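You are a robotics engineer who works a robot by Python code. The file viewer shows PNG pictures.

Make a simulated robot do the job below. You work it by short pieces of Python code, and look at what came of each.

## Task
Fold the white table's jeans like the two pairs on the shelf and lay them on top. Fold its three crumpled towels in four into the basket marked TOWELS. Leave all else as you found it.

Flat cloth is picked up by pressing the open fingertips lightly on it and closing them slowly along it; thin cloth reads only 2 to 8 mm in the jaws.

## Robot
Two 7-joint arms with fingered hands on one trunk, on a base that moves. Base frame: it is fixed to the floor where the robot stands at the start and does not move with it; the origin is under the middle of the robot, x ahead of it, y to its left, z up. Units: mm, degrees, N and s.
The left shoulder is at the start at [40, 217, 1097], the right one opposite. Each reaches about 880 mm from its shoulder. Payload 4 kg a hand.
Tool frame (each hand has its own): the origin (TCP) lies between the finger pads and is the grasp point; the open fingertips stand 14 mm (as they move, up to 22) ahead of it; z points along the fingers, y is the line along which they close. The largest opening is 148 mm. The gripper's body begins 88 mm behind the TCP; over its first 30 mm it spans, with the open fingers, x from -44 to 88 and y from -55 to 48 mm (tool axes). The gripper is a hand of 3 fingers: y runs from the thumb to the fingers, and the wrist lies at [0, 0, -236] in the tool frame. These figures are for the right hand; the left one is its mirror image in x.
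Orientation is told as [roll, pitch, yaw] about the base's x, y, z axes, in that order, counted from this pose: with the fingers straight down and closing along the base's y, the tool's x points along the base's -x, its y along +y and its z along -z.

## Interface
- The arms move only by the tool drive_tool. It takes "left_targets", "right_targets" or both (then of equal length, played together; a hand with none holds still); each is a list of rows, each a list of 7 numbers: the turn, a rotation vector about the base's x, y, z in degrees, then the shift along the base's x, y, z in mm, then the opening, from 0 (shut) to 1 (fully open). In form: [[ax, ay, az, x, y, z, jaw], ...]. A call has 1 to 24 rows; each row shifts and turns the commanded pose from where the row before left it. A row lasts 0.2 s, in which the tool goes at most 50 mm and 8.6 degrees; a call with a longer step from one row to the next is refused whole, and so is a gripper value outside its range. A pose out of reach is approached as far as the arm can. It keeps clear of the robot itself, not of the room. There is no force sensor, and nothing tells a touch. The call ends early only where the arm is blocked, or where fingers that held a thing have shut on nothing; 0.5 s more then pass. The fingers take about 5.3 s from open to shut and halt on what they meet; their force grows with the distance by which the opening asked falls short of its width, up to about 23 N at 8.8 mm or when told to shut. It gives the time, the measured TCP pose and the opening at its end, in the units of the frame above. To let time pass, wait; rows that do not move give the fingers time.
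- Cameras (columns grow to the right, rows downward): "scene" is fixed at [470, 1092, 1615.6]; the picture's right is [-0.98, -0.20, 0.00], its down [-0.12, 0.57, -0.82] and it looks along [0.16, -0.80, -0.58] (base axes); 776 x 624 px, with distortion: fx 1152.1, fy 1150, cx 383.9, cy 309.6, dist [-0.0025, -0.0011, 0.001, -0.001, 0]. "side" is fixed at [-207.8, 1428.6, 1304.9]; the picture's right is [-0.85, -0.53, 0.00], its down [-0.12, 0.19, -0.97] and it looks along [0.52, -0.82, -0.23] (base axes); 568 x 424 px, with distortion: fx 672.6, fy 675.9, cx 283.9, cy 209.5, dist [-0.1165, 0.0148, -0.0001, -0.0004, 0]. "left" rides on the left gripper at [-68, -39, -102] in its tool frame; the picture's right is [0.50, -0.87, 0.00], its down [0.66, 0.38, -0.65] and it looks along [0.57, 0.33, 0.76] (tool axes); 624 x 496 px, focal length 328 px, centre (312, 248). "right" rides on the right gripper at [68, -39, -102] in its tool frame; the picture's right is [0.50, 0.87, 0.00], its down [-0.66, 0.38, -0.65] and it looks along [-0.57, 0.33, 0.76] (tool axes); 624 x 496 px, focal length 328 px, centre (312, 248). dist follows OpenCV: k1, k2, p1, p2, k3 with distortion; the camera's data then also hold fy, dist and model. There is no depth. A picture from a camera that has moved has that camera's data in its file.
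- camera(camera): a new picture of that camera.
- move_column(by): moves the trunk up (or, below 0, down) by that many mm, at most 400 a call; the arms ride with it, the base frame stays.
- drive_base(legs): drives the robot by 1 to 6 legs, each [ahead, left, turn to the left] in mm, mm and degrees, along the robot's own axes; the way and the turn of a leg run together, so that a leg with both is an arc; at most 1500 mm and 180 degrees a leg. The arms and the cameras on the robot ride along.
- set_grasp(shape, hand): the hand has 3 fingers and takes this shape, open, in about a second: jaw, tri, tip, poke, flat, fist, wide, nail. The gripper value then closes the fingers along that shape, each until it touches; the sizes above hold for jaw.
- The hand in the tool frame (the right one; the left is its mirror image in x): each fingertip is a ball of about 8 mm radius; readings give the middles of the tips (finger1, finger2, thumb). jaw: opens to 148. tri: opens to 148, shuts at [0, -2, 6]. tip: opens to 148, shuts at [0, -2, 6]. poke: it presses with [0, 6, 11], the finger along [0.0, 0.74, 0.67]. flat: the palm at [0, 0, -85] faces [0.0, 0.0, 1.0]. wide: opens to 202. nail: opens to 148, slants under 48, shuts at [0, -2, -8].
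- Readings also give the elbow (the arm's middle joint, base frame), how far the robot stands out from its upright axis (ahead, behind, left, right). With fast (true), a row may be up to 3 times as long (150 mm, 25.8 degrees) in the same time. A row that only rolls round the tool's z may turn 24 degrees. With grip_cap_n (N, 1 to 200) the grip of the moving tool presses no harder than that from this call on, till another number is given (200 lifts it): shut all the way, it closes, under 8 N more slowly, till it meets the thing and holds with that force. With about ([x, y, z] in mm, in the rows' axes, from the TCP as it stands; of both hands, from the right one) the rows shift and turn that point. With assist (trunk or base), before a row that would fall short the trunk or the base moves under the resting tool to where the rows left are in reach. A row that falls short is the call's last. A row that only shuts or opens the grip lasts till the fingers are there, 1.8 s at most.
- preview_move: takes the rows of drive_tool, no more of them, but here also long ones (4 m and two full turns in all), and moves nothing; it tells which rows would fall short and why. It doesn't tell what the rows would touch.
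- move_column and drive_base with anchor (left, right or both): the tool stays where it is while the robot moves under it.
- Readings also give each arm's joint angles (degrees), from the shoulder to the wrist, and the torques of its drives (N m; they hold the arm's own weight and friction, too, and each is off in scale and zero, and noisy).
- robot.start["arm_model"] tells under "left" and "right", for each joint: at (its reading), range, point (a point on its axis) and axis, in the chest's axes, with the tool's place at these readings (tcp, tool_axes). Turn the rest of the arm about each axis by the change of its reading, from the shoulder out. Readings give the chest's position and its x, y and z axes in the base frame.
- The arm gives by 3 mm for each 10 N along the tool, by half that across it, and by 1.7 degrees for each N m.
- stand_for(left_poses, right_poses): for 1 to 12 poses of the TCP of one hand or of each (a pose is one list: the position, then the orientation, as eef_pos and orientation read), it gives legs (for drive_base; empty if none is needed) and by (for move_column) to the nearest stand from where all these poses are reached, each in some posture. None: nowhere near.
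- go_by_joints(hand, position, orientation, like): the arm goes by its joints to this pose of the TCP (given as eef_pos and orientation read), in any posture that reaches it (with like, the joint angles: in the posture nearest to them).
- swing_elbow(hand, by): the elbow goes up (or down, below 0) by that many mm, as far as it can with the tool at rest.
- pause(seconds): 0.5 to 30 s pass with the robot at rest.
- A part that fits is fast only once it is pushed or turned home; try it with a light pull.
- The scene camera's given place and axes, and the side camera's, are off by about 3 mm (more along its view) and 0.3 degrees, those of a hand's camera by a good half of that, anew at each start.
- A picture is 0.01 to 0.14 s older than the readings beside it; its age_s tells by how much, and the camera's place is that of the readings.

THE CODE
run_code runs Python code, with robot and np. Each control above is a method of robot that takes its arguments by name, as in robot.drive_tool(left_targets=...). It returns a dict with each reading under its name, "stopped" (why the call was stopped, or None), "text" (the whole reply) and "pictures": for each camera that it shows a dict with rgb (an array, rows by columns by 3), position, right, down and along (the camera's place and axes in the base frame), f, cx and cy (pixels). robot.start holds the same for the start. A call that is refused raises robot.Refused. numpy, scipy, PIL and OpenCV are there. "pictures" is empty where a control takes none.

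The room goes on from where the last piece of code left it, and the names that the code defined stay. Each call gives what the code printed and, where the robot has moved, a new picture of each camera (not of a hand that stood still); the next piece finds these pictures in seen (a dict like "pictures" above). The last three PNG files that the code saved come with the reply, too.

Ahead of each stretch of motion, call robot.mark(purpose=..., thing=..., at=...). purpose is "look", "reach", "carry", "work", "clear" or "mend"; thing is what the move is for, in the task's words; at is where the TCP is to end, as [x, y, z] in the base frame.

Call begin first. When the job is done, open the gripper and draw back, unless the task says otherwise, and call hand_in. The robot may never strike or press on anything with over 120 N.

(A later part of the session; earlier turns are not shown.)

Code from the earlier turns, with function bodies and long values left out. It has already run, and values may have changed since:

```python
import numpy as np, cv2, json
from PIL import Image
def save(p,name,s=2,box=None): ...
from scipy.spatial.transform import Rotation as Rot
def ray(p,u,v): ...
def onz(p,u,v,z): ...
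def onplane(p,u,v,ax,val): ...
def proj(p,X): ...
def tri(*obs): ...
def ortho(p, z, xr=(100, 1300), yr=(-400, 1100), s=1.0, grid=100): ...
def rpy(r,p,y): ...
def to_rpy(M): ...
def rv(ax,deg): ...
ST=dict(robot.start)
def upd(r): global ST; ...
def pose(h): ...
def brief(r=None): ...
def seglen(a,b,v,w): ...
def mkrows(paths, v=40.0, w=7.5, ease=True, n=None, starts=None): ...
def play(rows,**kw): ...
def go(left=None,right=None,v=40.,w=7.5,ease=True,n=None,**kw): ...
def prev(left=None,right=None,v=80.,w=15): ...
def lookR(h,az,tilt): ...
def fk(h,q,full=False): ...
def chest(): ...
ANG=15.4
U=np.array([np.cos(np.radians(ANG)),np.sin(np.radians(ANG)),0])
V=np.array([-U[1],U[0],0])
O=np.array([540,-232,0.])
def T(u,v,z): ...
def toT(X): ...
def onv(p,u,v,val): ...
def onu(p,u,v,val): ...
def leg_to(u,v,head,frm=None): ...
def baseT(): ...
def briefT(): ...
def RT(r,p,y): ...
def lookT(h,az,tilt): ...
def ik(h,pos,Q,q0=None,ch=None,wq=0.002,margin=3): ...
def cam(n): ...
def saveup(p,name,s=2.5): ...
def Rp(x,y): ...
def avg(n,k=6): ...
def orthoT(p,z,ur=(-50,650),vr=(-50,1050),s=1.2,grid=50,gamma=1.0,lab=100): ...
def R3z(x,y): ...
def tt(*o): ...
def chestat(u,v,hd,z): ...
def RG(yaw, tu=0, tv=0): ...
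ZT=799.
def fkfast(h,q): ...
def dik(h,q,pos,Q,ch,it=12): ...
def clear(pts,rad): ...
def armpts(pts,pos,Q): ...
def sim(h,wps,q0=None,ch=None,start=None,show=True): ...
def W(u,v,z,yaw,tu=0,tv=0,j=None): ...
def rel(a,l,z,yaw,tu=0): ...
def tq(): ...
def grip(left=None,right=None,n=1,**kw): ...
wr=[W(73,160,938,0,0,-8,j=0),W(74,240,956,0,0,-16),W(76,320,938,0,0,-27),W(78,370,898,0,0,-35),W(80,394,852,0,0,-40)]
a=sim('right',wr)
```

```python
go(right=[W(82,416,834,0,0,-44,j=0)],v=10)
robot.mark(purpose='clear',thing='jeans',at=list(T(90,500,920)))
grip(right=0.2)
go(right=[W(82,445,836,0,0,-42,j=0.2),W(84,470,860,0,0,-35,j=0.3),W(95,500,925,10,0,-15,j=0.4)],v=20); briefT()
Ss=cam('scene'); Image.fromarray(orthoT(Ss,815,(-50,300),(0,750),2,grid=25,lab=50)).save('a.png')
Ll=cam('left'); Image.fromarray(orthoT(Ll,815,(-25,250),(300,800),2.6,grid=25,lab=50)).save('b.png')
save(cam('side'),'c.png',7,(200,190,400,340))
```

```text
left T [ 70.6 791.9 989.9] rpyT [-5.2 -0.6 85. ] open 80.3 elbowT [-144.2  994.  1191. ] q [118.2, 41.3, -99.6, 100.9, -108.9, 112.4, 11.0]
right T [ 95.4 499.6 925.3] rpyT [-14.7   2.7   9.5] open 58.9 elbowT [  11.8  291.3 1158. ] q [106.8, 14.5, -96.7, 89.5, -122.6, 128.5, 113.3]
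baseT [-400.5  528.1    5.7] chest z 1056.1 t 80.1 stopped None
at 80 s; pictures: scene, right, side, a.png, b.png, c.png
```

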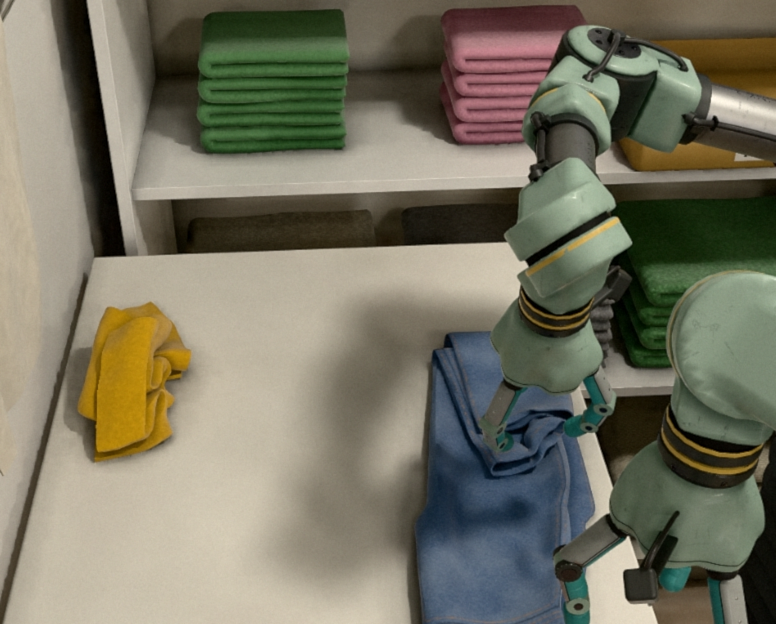

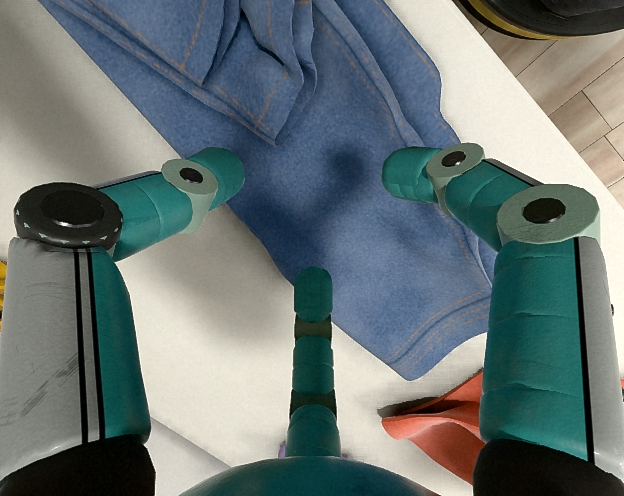

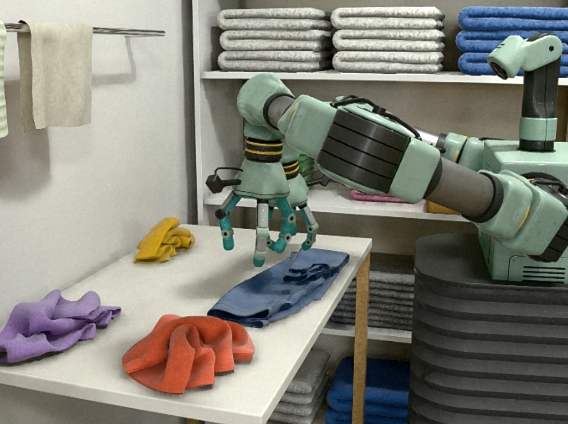

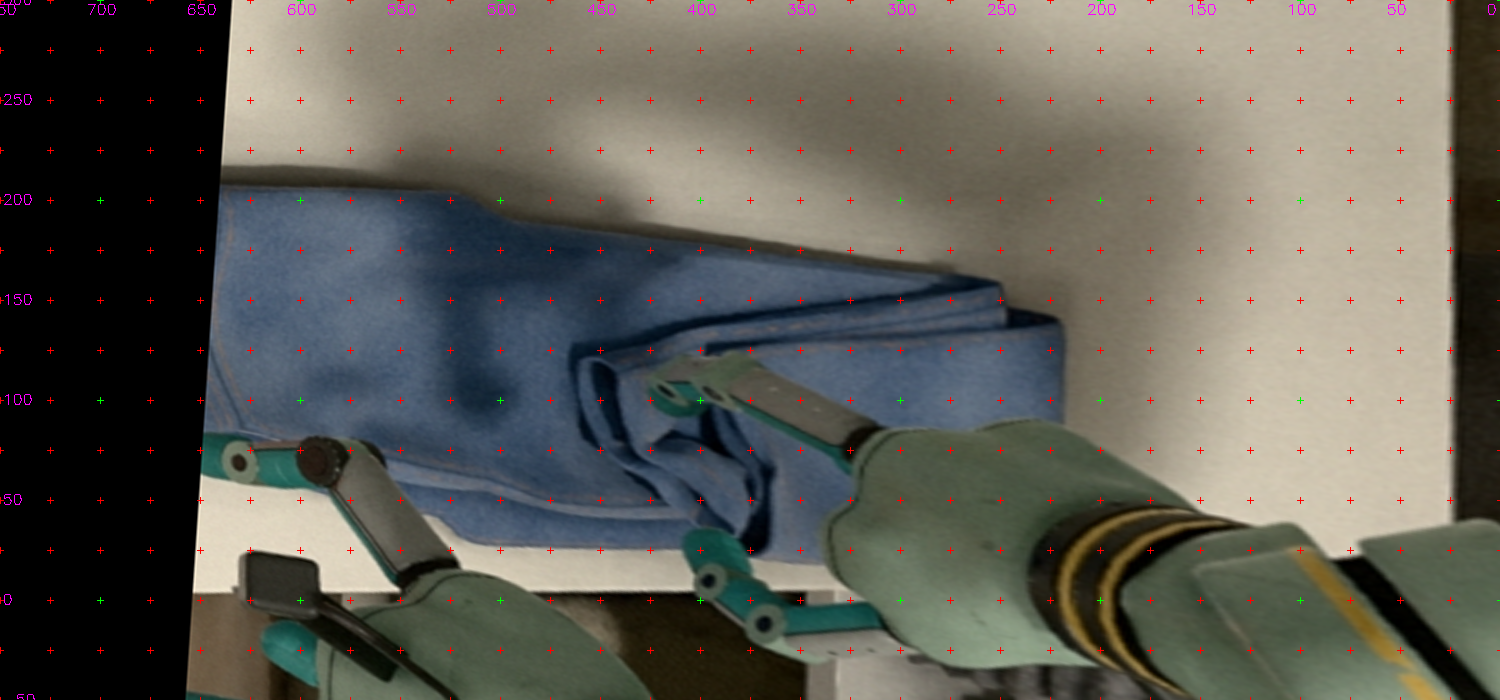

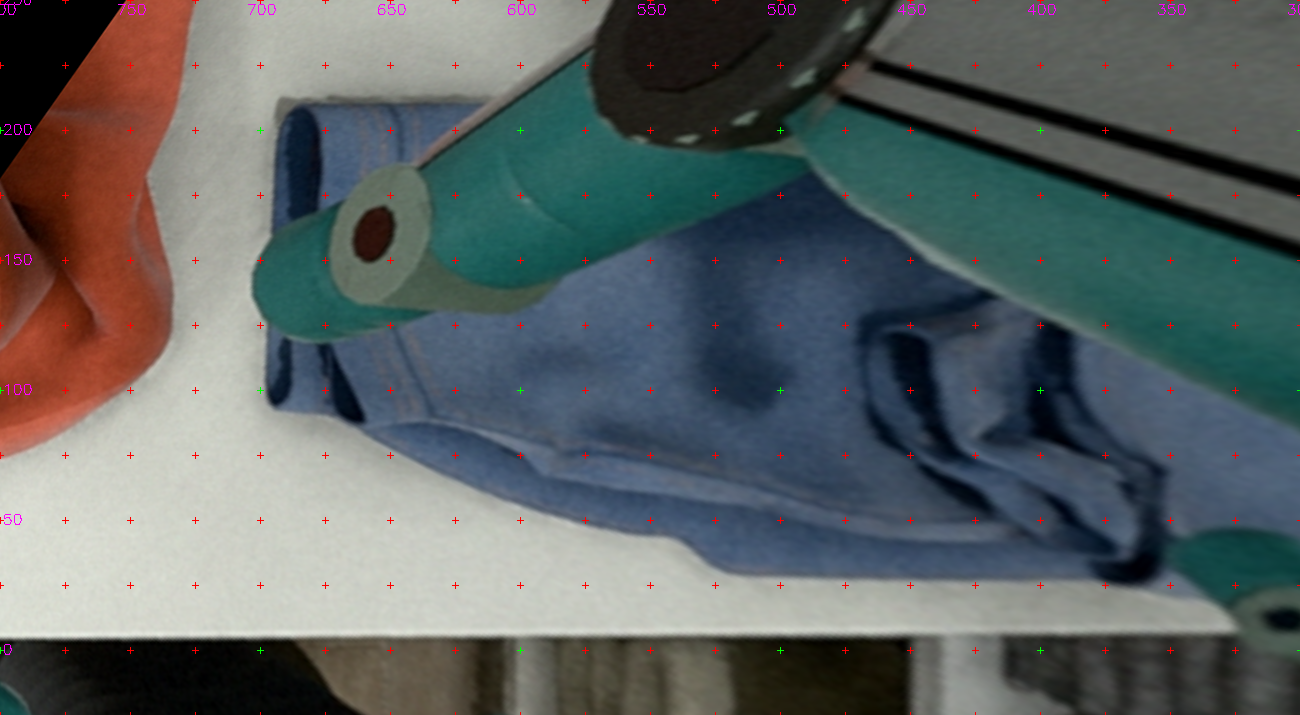

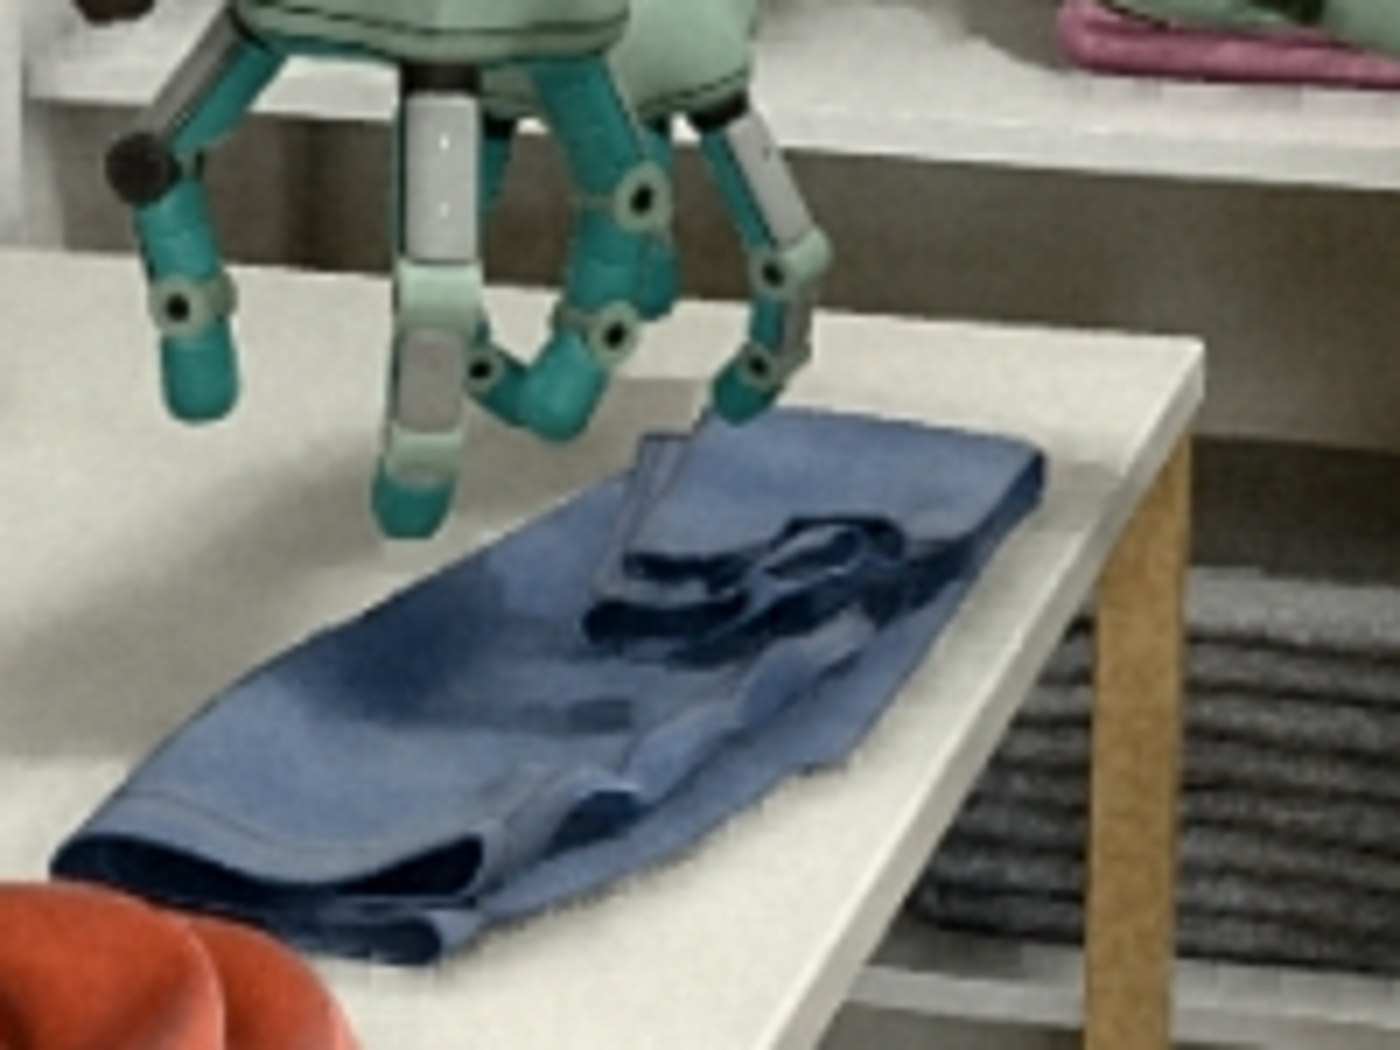

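```python
Dd=avg('side',6);Ll=avg('left',4);Rr=avg('right',4)
def gam(p,g): q=dict(p); q['rgb']=(255*(p['rgb']/255.)**g).astype(np.uint8); return q
save(gam(Dd,.6),'a.png',16,(200,285,290,335)); save(gam(Ll,.6),'b.png',7,(360,90,540,240))
def sideview(p,v,ur,zr,s=6,gamma=.6):
    us=ur[1]-np.arange(int((ur[1]-ur[0])*s))/s; zs=zr[1]-np.arange(int((zr[1]-zr[0])*s))/s
    Z,A=np.meshgrid(zs,us,indexing='ij'); X=O+A.reshape(-1,1)*U+v*V+Z.reshape(-1,1)*np.array([0,0,1])
    uv=proj(p,X).reshape(*A.shape,2).astype(np.float32); im=cv2.remap(gam(p,gamma)['rgb'],uv[...,0],uv[...,1],cv2.INTER_CUBIC)
    for z in range(int(zr[0]),int(zr[1]),10):
        cv2.putText(im,str(z),(2,int((zr[1]-z)*s)+4),0,0.45,(255,0,255),1)
        for u in range(int(ur[0]),int(ur[1]),20): cv2.drawMarker(im,(int((ur[1]-u)*s),int((zr[1]-z)*s)),(255,0,0),cv2.MARKER_CROSS,5,1)
    for u in range(int(ur[0]),int(ur[1]),20): cv2.putText(im,str(u),(int((ur[1]-u)*s)-12,12),0,0.45,(255,0,255),1)
    return im
Image.fromarray(np.vstack([sideview(Dd,690,(40,260),(780,860)),sideview(Dd,675,(40,260),(780,860))])).save('c.png')
```

```text
at 80 s; pictures: a.png, b.png, c.png
```

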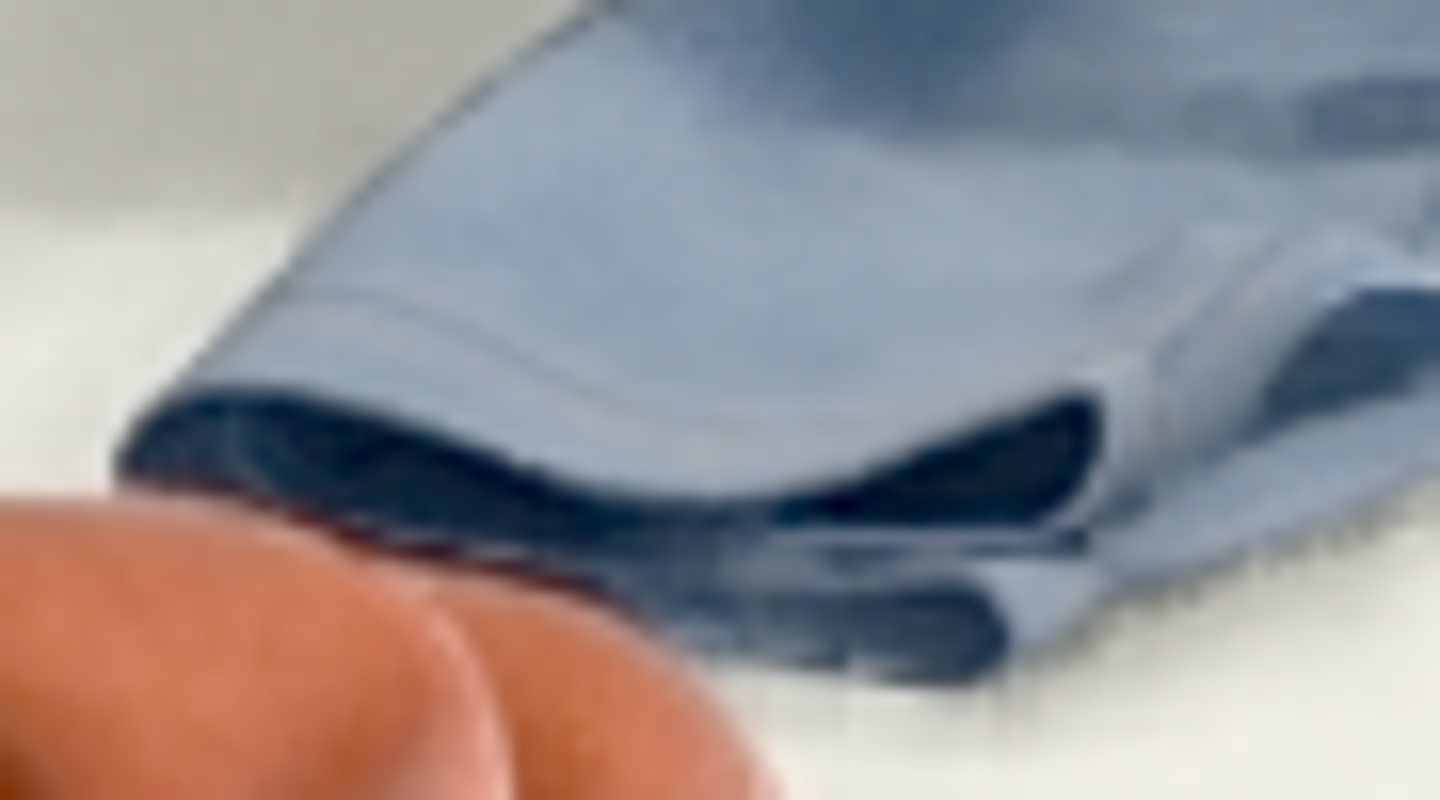

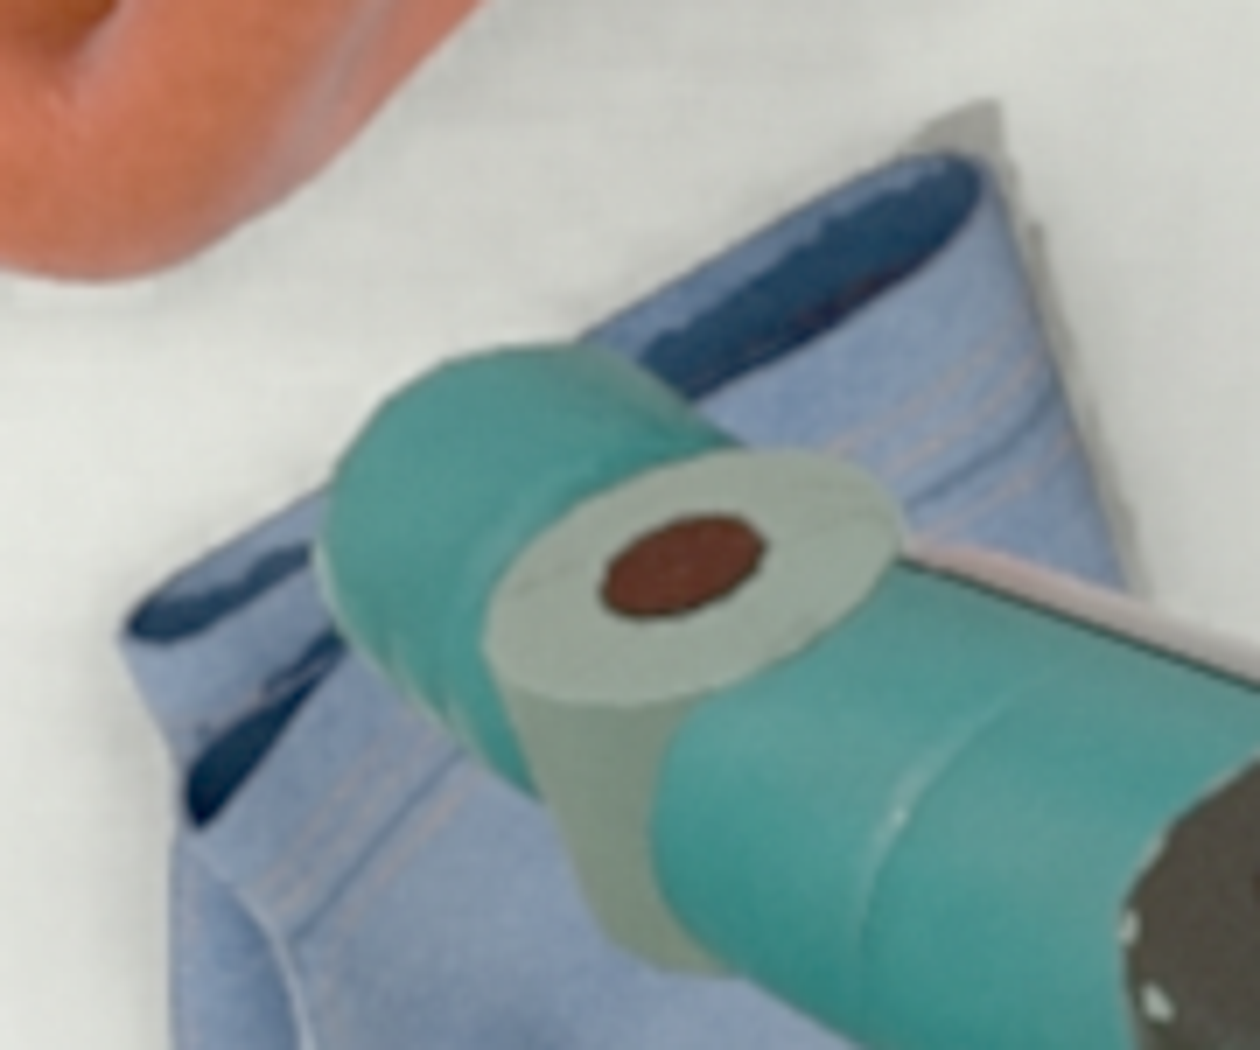

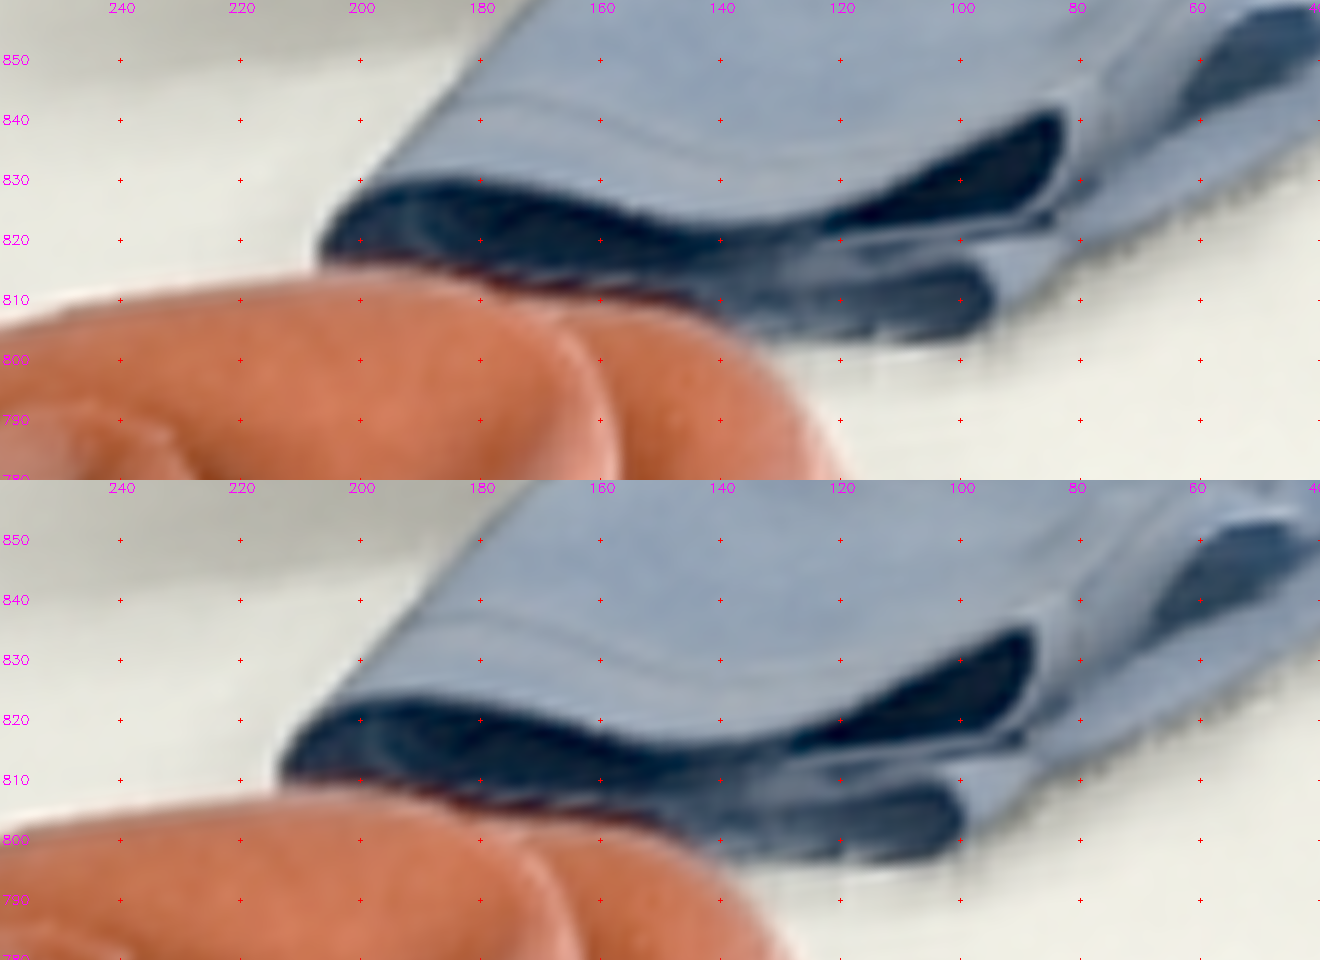

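```python
robot.mark(purpose='reach',thing='waistband of the jeans',at=list(T(148,684,824)))
r=upd(robot.drive_base(legs=[leg_to(-325,560,ANG+4)])); briefT()
wl=[W(90,900,1010,60,5,0,j=0.55),W(60,980,1020,40,5,0,j=0.55)]
wr=[W(150,620,905,0,0,-20,j=0.54),W(148,686,852,0,0,-25,j=0.54)]
a=sim('right',wr+[W(148,684,824,0,0,-25),W(148,648,818,0,0,-25),W(148,610,905,0,0,-15),W(148,470,975,0,0,5),W(146,350,930,0,0,25),W(146,290,862,0,0,38)]);b=sim('left',wl)
if a[1]<3 and b[1]<3 and a[2][0]>15:
    go(left=wl,right=wr); briefT()
    Rr=cam('right'); Image.fromarray(orthoT(Rr,810,(25,275),(550,800),5,grid=25,lab=50)).save('a.png')
```

```text
left T [154.4 809.1 990.5] rpyT [-5.2 -0.4 83.2] open 80.3 elbowT [ -53.4 1018.8 1191. ] q [118.1, 41.4, -99.4, 100.9, -108.8, 112.4, 11.1]
right T [169.9 516.4 925.5] rpyT [-14.8   2.7   7.6] open 58.9 elbowT [  80.4  310.8 1158. ] q [106.8, 14.5, -96.7, 89.6, -122.6, 128.6, 113.4]
baseT [-326.   561.9    3.8] chest z 1056.2 t 82.0 stopped None
   right [150. 620. 905.] q [ 105.   -5.  -99.   74. -125.  132.  122.] err 0.0 elb [  77.  431. 1143.] (174, 'table')
   right [148. 686. 852.] q [  99.  -21. -106.   53. -126.  132.  116.] err 0.1 elb [  47.  528. 1103.] (117, 'table')
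   right [148. 684. 824.] q [  96.  -20. -106.   53. -127.  129.  118.] err 0.0 elb [  50.  526. 1083.] (89, 'table')
   right [148. 648. 818.] q [  96.  -13. -105.   64. -128.  128.  124.] err 0.0 elb [  70.  484. 1084.] (83, 'table')
   right [148. 610. 905.] q [ 103.    1.  -95.   80. -125.  129.  126.] err 0.0 elb [  85.  399. 1136.] (107, 'table')
   right [148. 470. 975.] q [ 103.   33.  -79.  102. -118.  124.  123.] err 0.0 elb [  55.  197. 1133.] (190, 'table')
   right [146. 350. 930.] q [  85.   60.  -67.  107. -106.  108.  110.] err 0.0 elb [ -41.   63. 1052.] (104, 'pink')
   right [146. 290. 862.] q [ 68.  70. -63. 100. -91.  92.  93.] err 0.0 elb [-104.   25. 1015.] (41, 'tray')
   left [  90.  900. 1010.] q [ 128.   56. -106.  108. -109.  117.  -23.] err 0.0 elb [-136. 1081. 1190.] (273, 'table')
   left [  60.  980. 1020.] q [ 138.   66. -115.  106. -113.  124.  -58.] err 0.1 elb [-195. 1111. 1178.] (289, 'table')
left T [  60.2  978.3 1019.7] rpyT [-3.4 -3.8 40.4] open 80.3 elbowT [-195.8 1111.9 1177. ] q [137.5, 66.0, -113.2, 107.4, -113.0, 124.6, -57.4]
right T [149.  686.9 851.8] rpyT [-25.    0.1  -0. ] open 78.7 elbowT [  48.9  523.8 1107. ] q [100.1, -20.1, -106.0, 54.5, -124.9, 131.2, 117.5]
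baseT [-326.1  562.     3.8] chest z 1056.2 t 84.7 stopped None
at 85 s; pictures: scene, right, left, side, a.png
```

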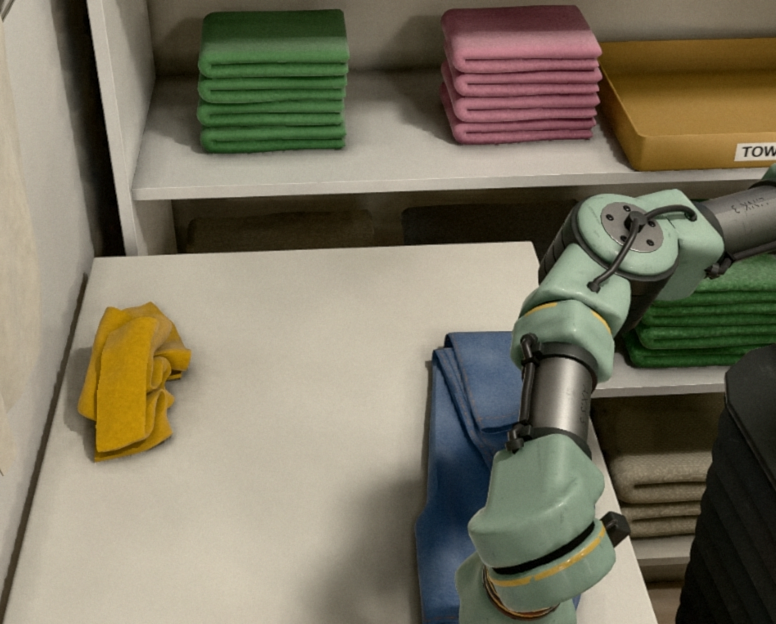

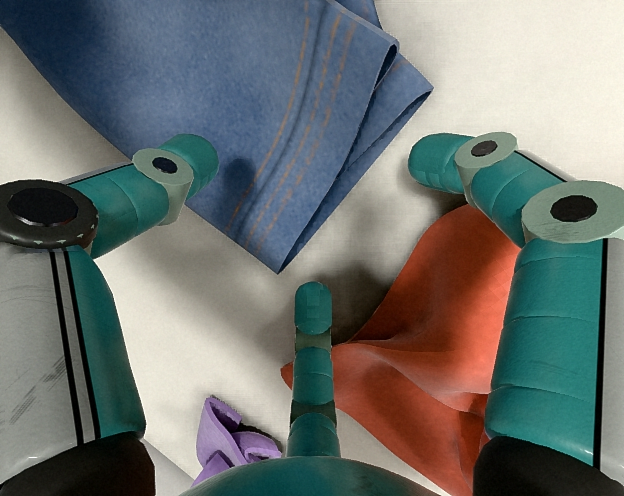

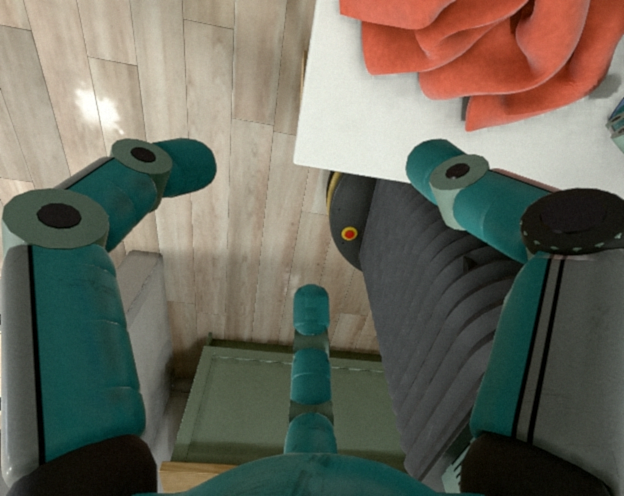

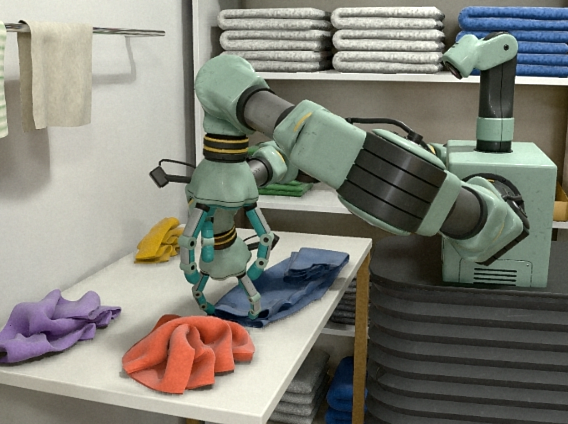

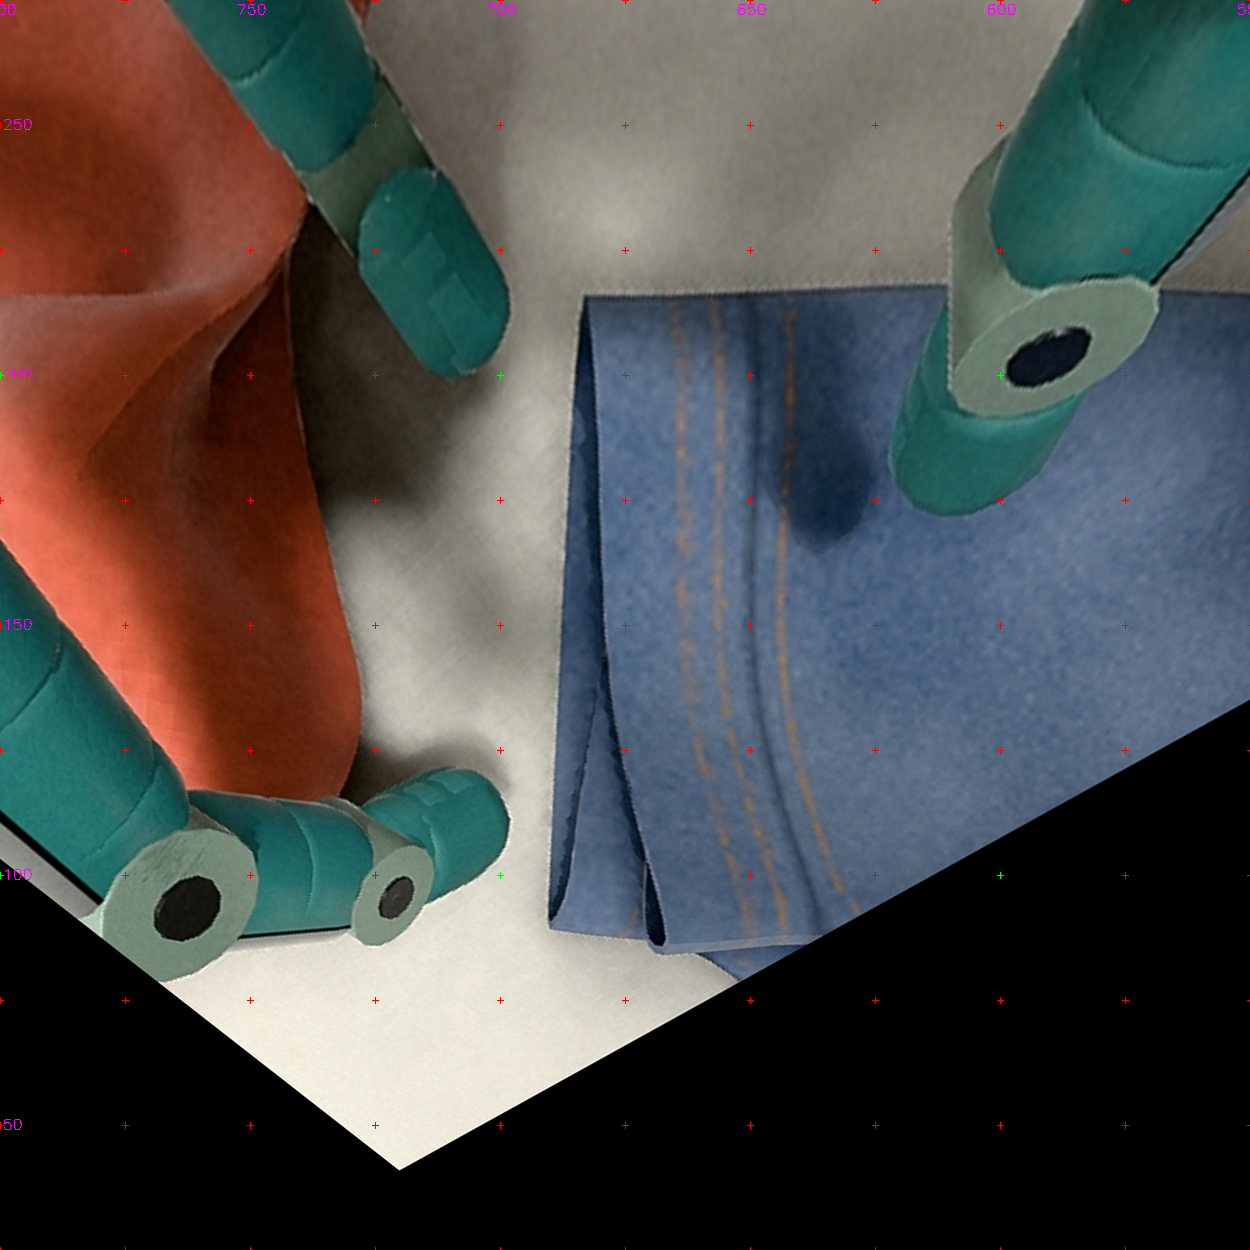

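```python
def tipsat(w):
    r=8+w/2; return np.array([0,r/2,6.]),np.array([0,-r,6.])
def scoop_wps(Q,anchor,w0,low='fingers',gap=1.0,thick=12,zt=None,wend=14,dw=4.5,extra=0):
    zt=ZT if zt is None else zt
    n=max(1,int(np.ceil((w0-wend)/dw))); out=[]
    for w_ in list(np.linspace(w0,wend,n+1))+[6]:
        f,t=tipsat(w_); f=Q@f; t=Q@t
        lo,hi=(f,t) if low=='fingers' else (t,f)
        p=T(anchor[0],anchor[1],0)-hi; p[2]=max(zt+8+gap-lo[2],zt+8+thick-hi[2])
        out.append((p,Q,w_/147.8 if w_>6 else 0.))
    return out
def rows_from(wps,h):
    p,Q=pose(h); rows=[]
    for w_ in wps:
        rows.append([float(x) for x in list(np.degrees(Rot.from_matrix(w_[1]@Q.T).as_rotvec()))+list(w_[0]-p)+[w_[2]]]); p,Q=w_[0],w_[1]
    return rows
sw=scoop_wps(RG(0,0,-25),(150,636),80,thick=10)
print(toT(sw[0][0]),toT(sw[-1][0]),len(sw))
go(right=[sw[0]],v=14); briefT(); tq()
play({'right':rows_from(sw[1:],'right')}); grip(right=0); briefT(); print(ST['right_fingertips']); tq()
```

```text
[150.  682.  823.6] [150.  648.5 817.8] 17
left T [  59.7  978.4 1020. ] rpyT [-3.4 -3.8 40.4] open 80.3 elbowT [-195.8 1111.9 1177. ] q [137.5, 66.0, -113.1, 107.4, -113.0, 124.6, -57.4]
right T [149.3 682.8 825.8] rpyT [-24.8  -0.1  -0. ] open 78.7 elbowT [  53.8  519.3 1089. ] q [96.9, -19.1, -106.2, 56.1, -126.1, 128.6, 120.5]
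baseT [-326.1  562.     3.8] chest z 1056.2 t 85.8 stopped None
tq [8.81, -8.28, 5.97, -2.43, 0.04, -0.25, 0.05] [14.21, 3.35, 2.21, -1.1, 0.28, 0.44, -0.06]
left T [  60.2  978.3 1019.7] rpyT [-3.4 -3.8 40.4] open 80.3 elbowT [-194.8 1111.6 1177. ] q [137.5, 66.0, -113.1, 107.3, -113.0, 124.6, -57.4]
right T [150.  648.4 816. ] rpyT [-25.3  -0.1   0. ] open 20.2 elbowT [  70.7  482.6 1087. ] q [96.3, -12.9, -105.7, 65.6, -126.9, 127.4, 124.9]
baseT [-326.1  562.     3.8] chest z 1056.2 t 89.9 stopped None
[[8.6, 3.5, 0.3], [-8.6, 4.1, 1.2], [0.4, -13.2, 2.5]]
tq [9.25, -8.01, 5.65, -2.2, -0.03, -0.16, -0.07] [16.39, 3.15, 2.51, -1.37, 0.23, 0.6, -0.09]
at 90 s; pictures: scene, right, side
```

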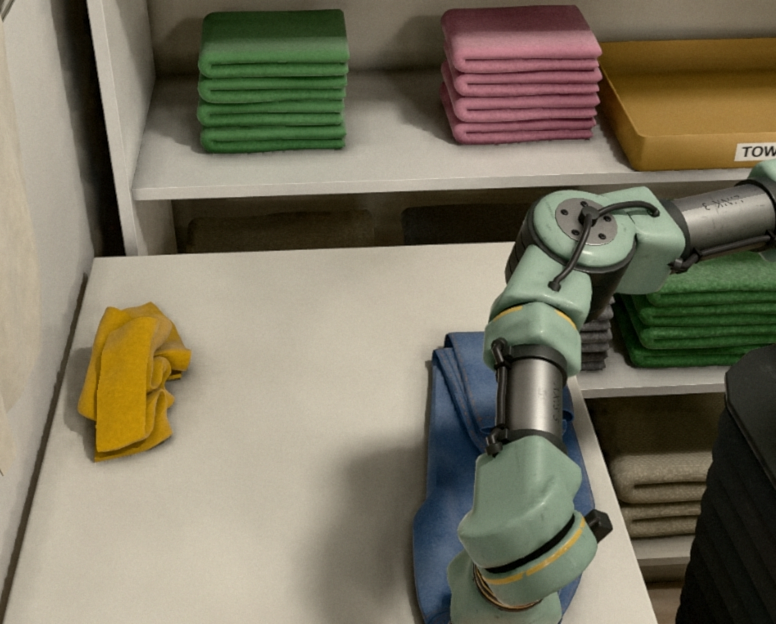

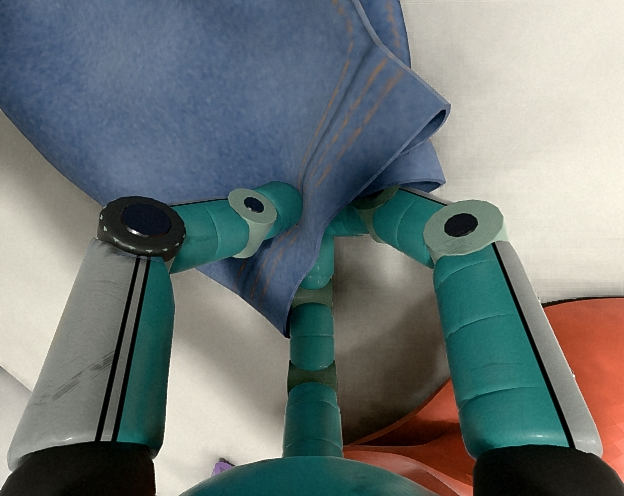

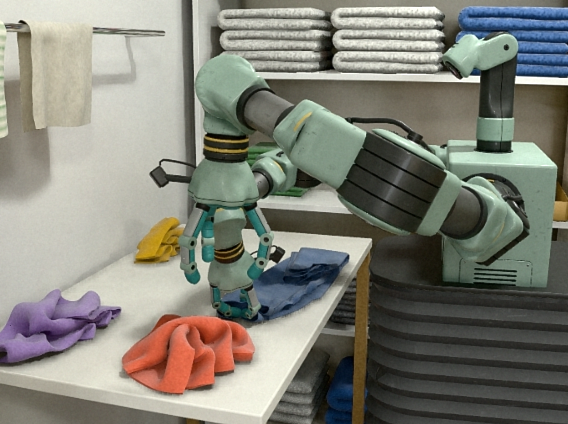

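```python
robot.mark(purpose='work',thing='jeans: fold the waist over the hems',at=list(T(148,300,860)))
go(right=[W(150,643,850,0,0,-22,j=0),W(150,618,895,0,0,-16)],v=18); briefT(); print(ST['right_fingertips'])
save(gam(cam('side'),.7),'a.png',8,(190,220,360,345))
```

```text
left T [  60.3  978.5 1019.5] rpyT [-3.4 -3.8 40.4] open 80.3 elbowT [-195.8 1111.9 1177. ] q [137.4, 66.1, -113.2, 107.4, -113.0, 124.5, -57.4]
right T [149.9 617.4 894.5] rpyT [-15.8   0.3   0.1] open 19.2 elbowT [  84.9  406.  1132. ] q [102.1, -0.4, -95.1, 79.9, -125.3, 128.8, 126.8]
baseT [-326.1  562.     3.8] chest z 1057.0 t 91.6 stopped None
[[8.1, 2.5, 1.8], [-7.3, 3.1, 2.8], [0.4, -13.2, 2.5]]
at 92 s; pictures: scene, right, side, a.png
```

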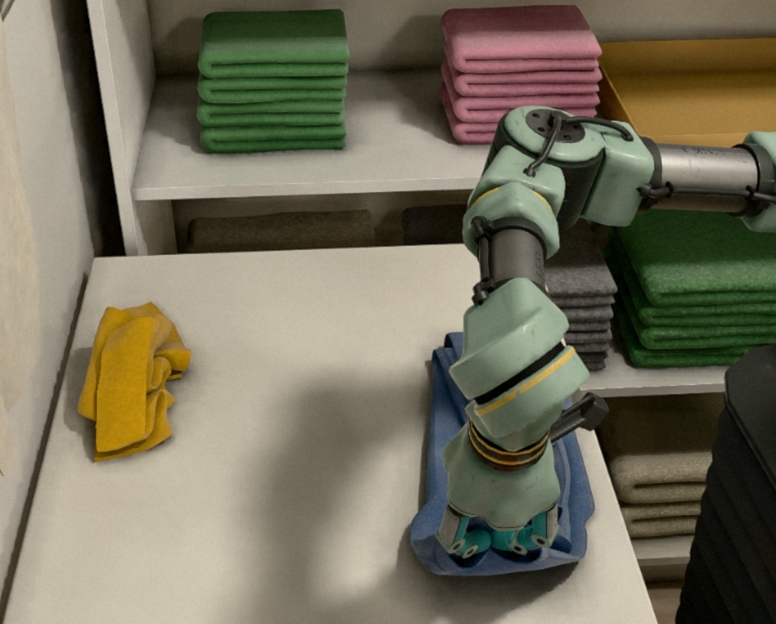

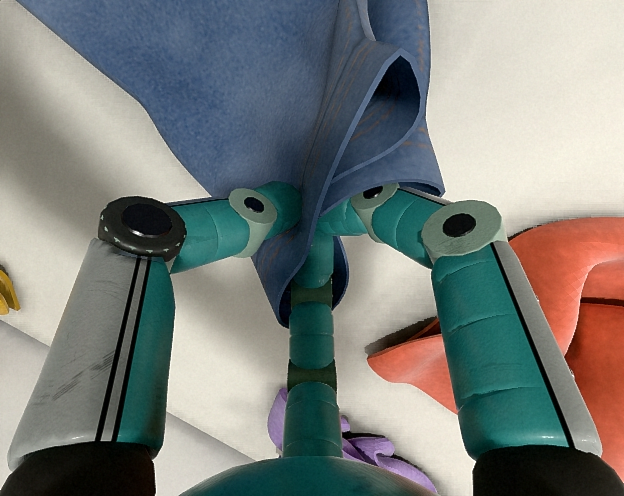

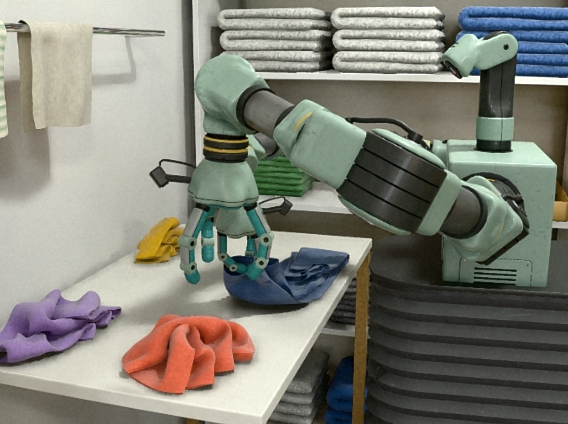

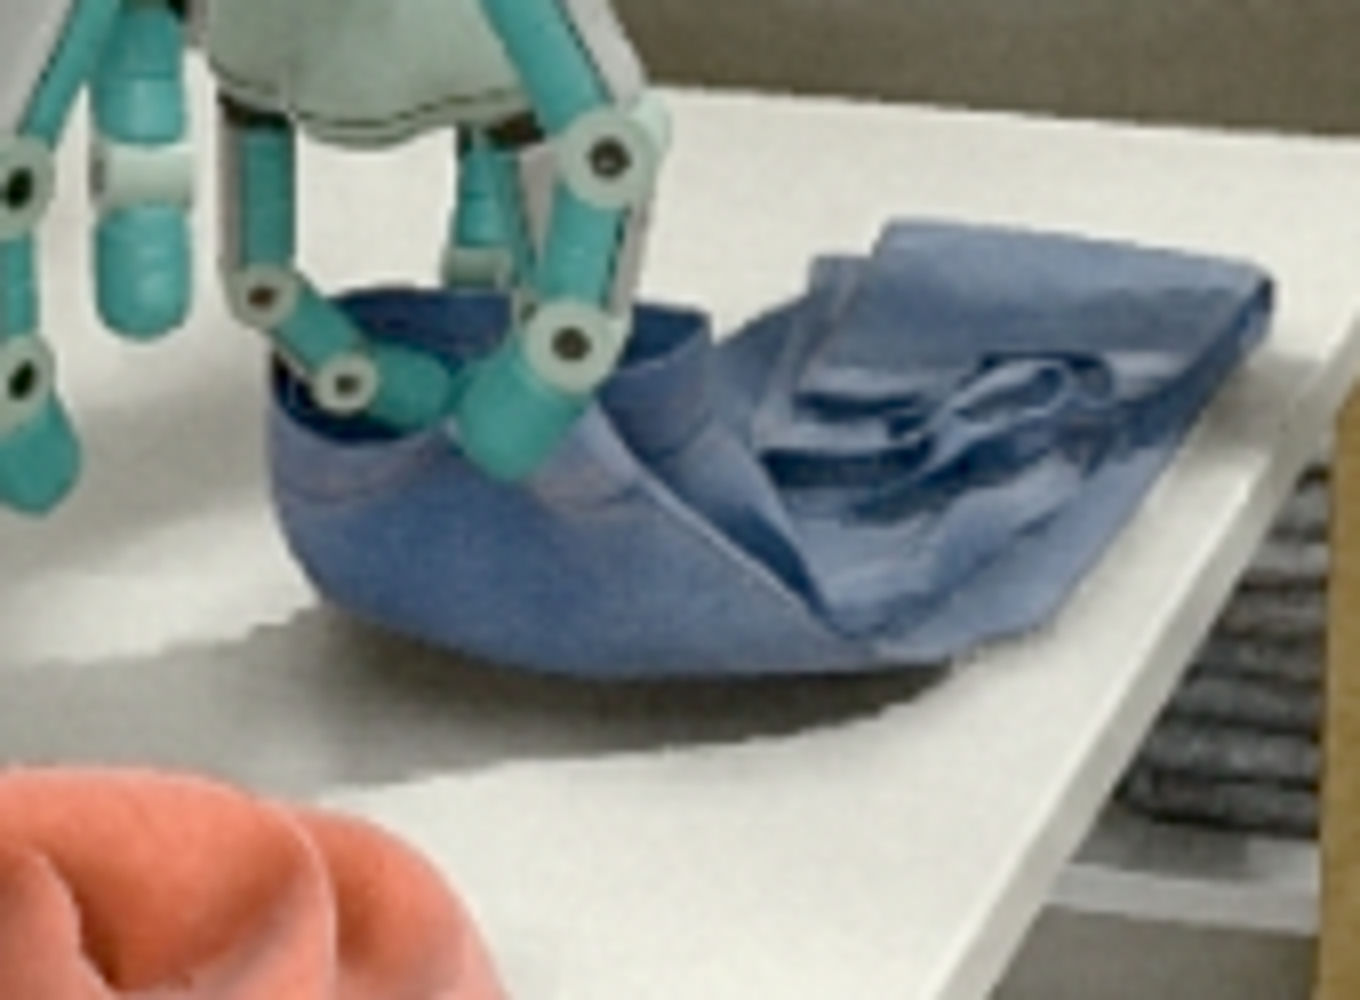

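```python
wr=[W(149,560,945,0,0,-8,j=0),W(148,475,968,0,0,4),W(147,390,948,0,0,18),W(146,335,908,0,0,30),W(146,308,868,0,0,38)]
a=sim('right',wr)
if a[1]<3 and a[2][0]>15:
    go(right=wr,v=22); briefT()
    Ss=cam('scene'); Image.fromarray(orthoT(Ss,815,(-50,300),(100,600),3,grid=25,lab=50)).save('a.png')
    save(gam(cam('side'),.7),'b.png',8,(220,200,390,325))
```

```text
right [149. 560. 945.] q [ 105.   13.  -89.   91. -123.  128.  127.] err 0.0 elb [  84.  323. 1150.] (186, 'table')
   right [148. 475. 968.] q [ 102.   32.  -80.  102. -118.  124.  124.] err 0.0 elb [  58.  204. 1131.] (198, 'up1')
   right [147. 390. 948.] q [  92.   51.  -71.  108. -111.  114.  116.] err 0.0 elb [  -2.  101. 1077.] (141, 'up1')
   right [146. 335. 908.] q [  79.   64.  -65.  106. -101.  101.  106.] err 0.0 elb [ -64.   49. 1035.] (86, 'tray')
   right [146. 308. 868.] q [ 69.  69. -62. 102. -92.  92.  96.] err 0.0 elb [ -97.   31. 1014.] (47, 'tray')
left T [  60.3  977.1 1020.1] rpyT [-3.3 -3.8 40.4] open 80.3 elbowT [-195.5 1112.9 1177. ] q [137.3, 66.2, -113.3, 107.2, -113.0, 124.4, -57.6]
right T [146.7 307.6 867.6] rpyT [37.9 -0.2 -0.2] open 18.2 elbowT [ -99.3   27.4 1017. ] q [69.3, 69.5, -63.2, 103.1, -91.6, 90.9, 97.1]
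baseT [-326.1  562.     3.8] chest z 1057.0 t 96.4 stopped None
at 96 s; pictures: scene, right, side, a.png, b.png
```

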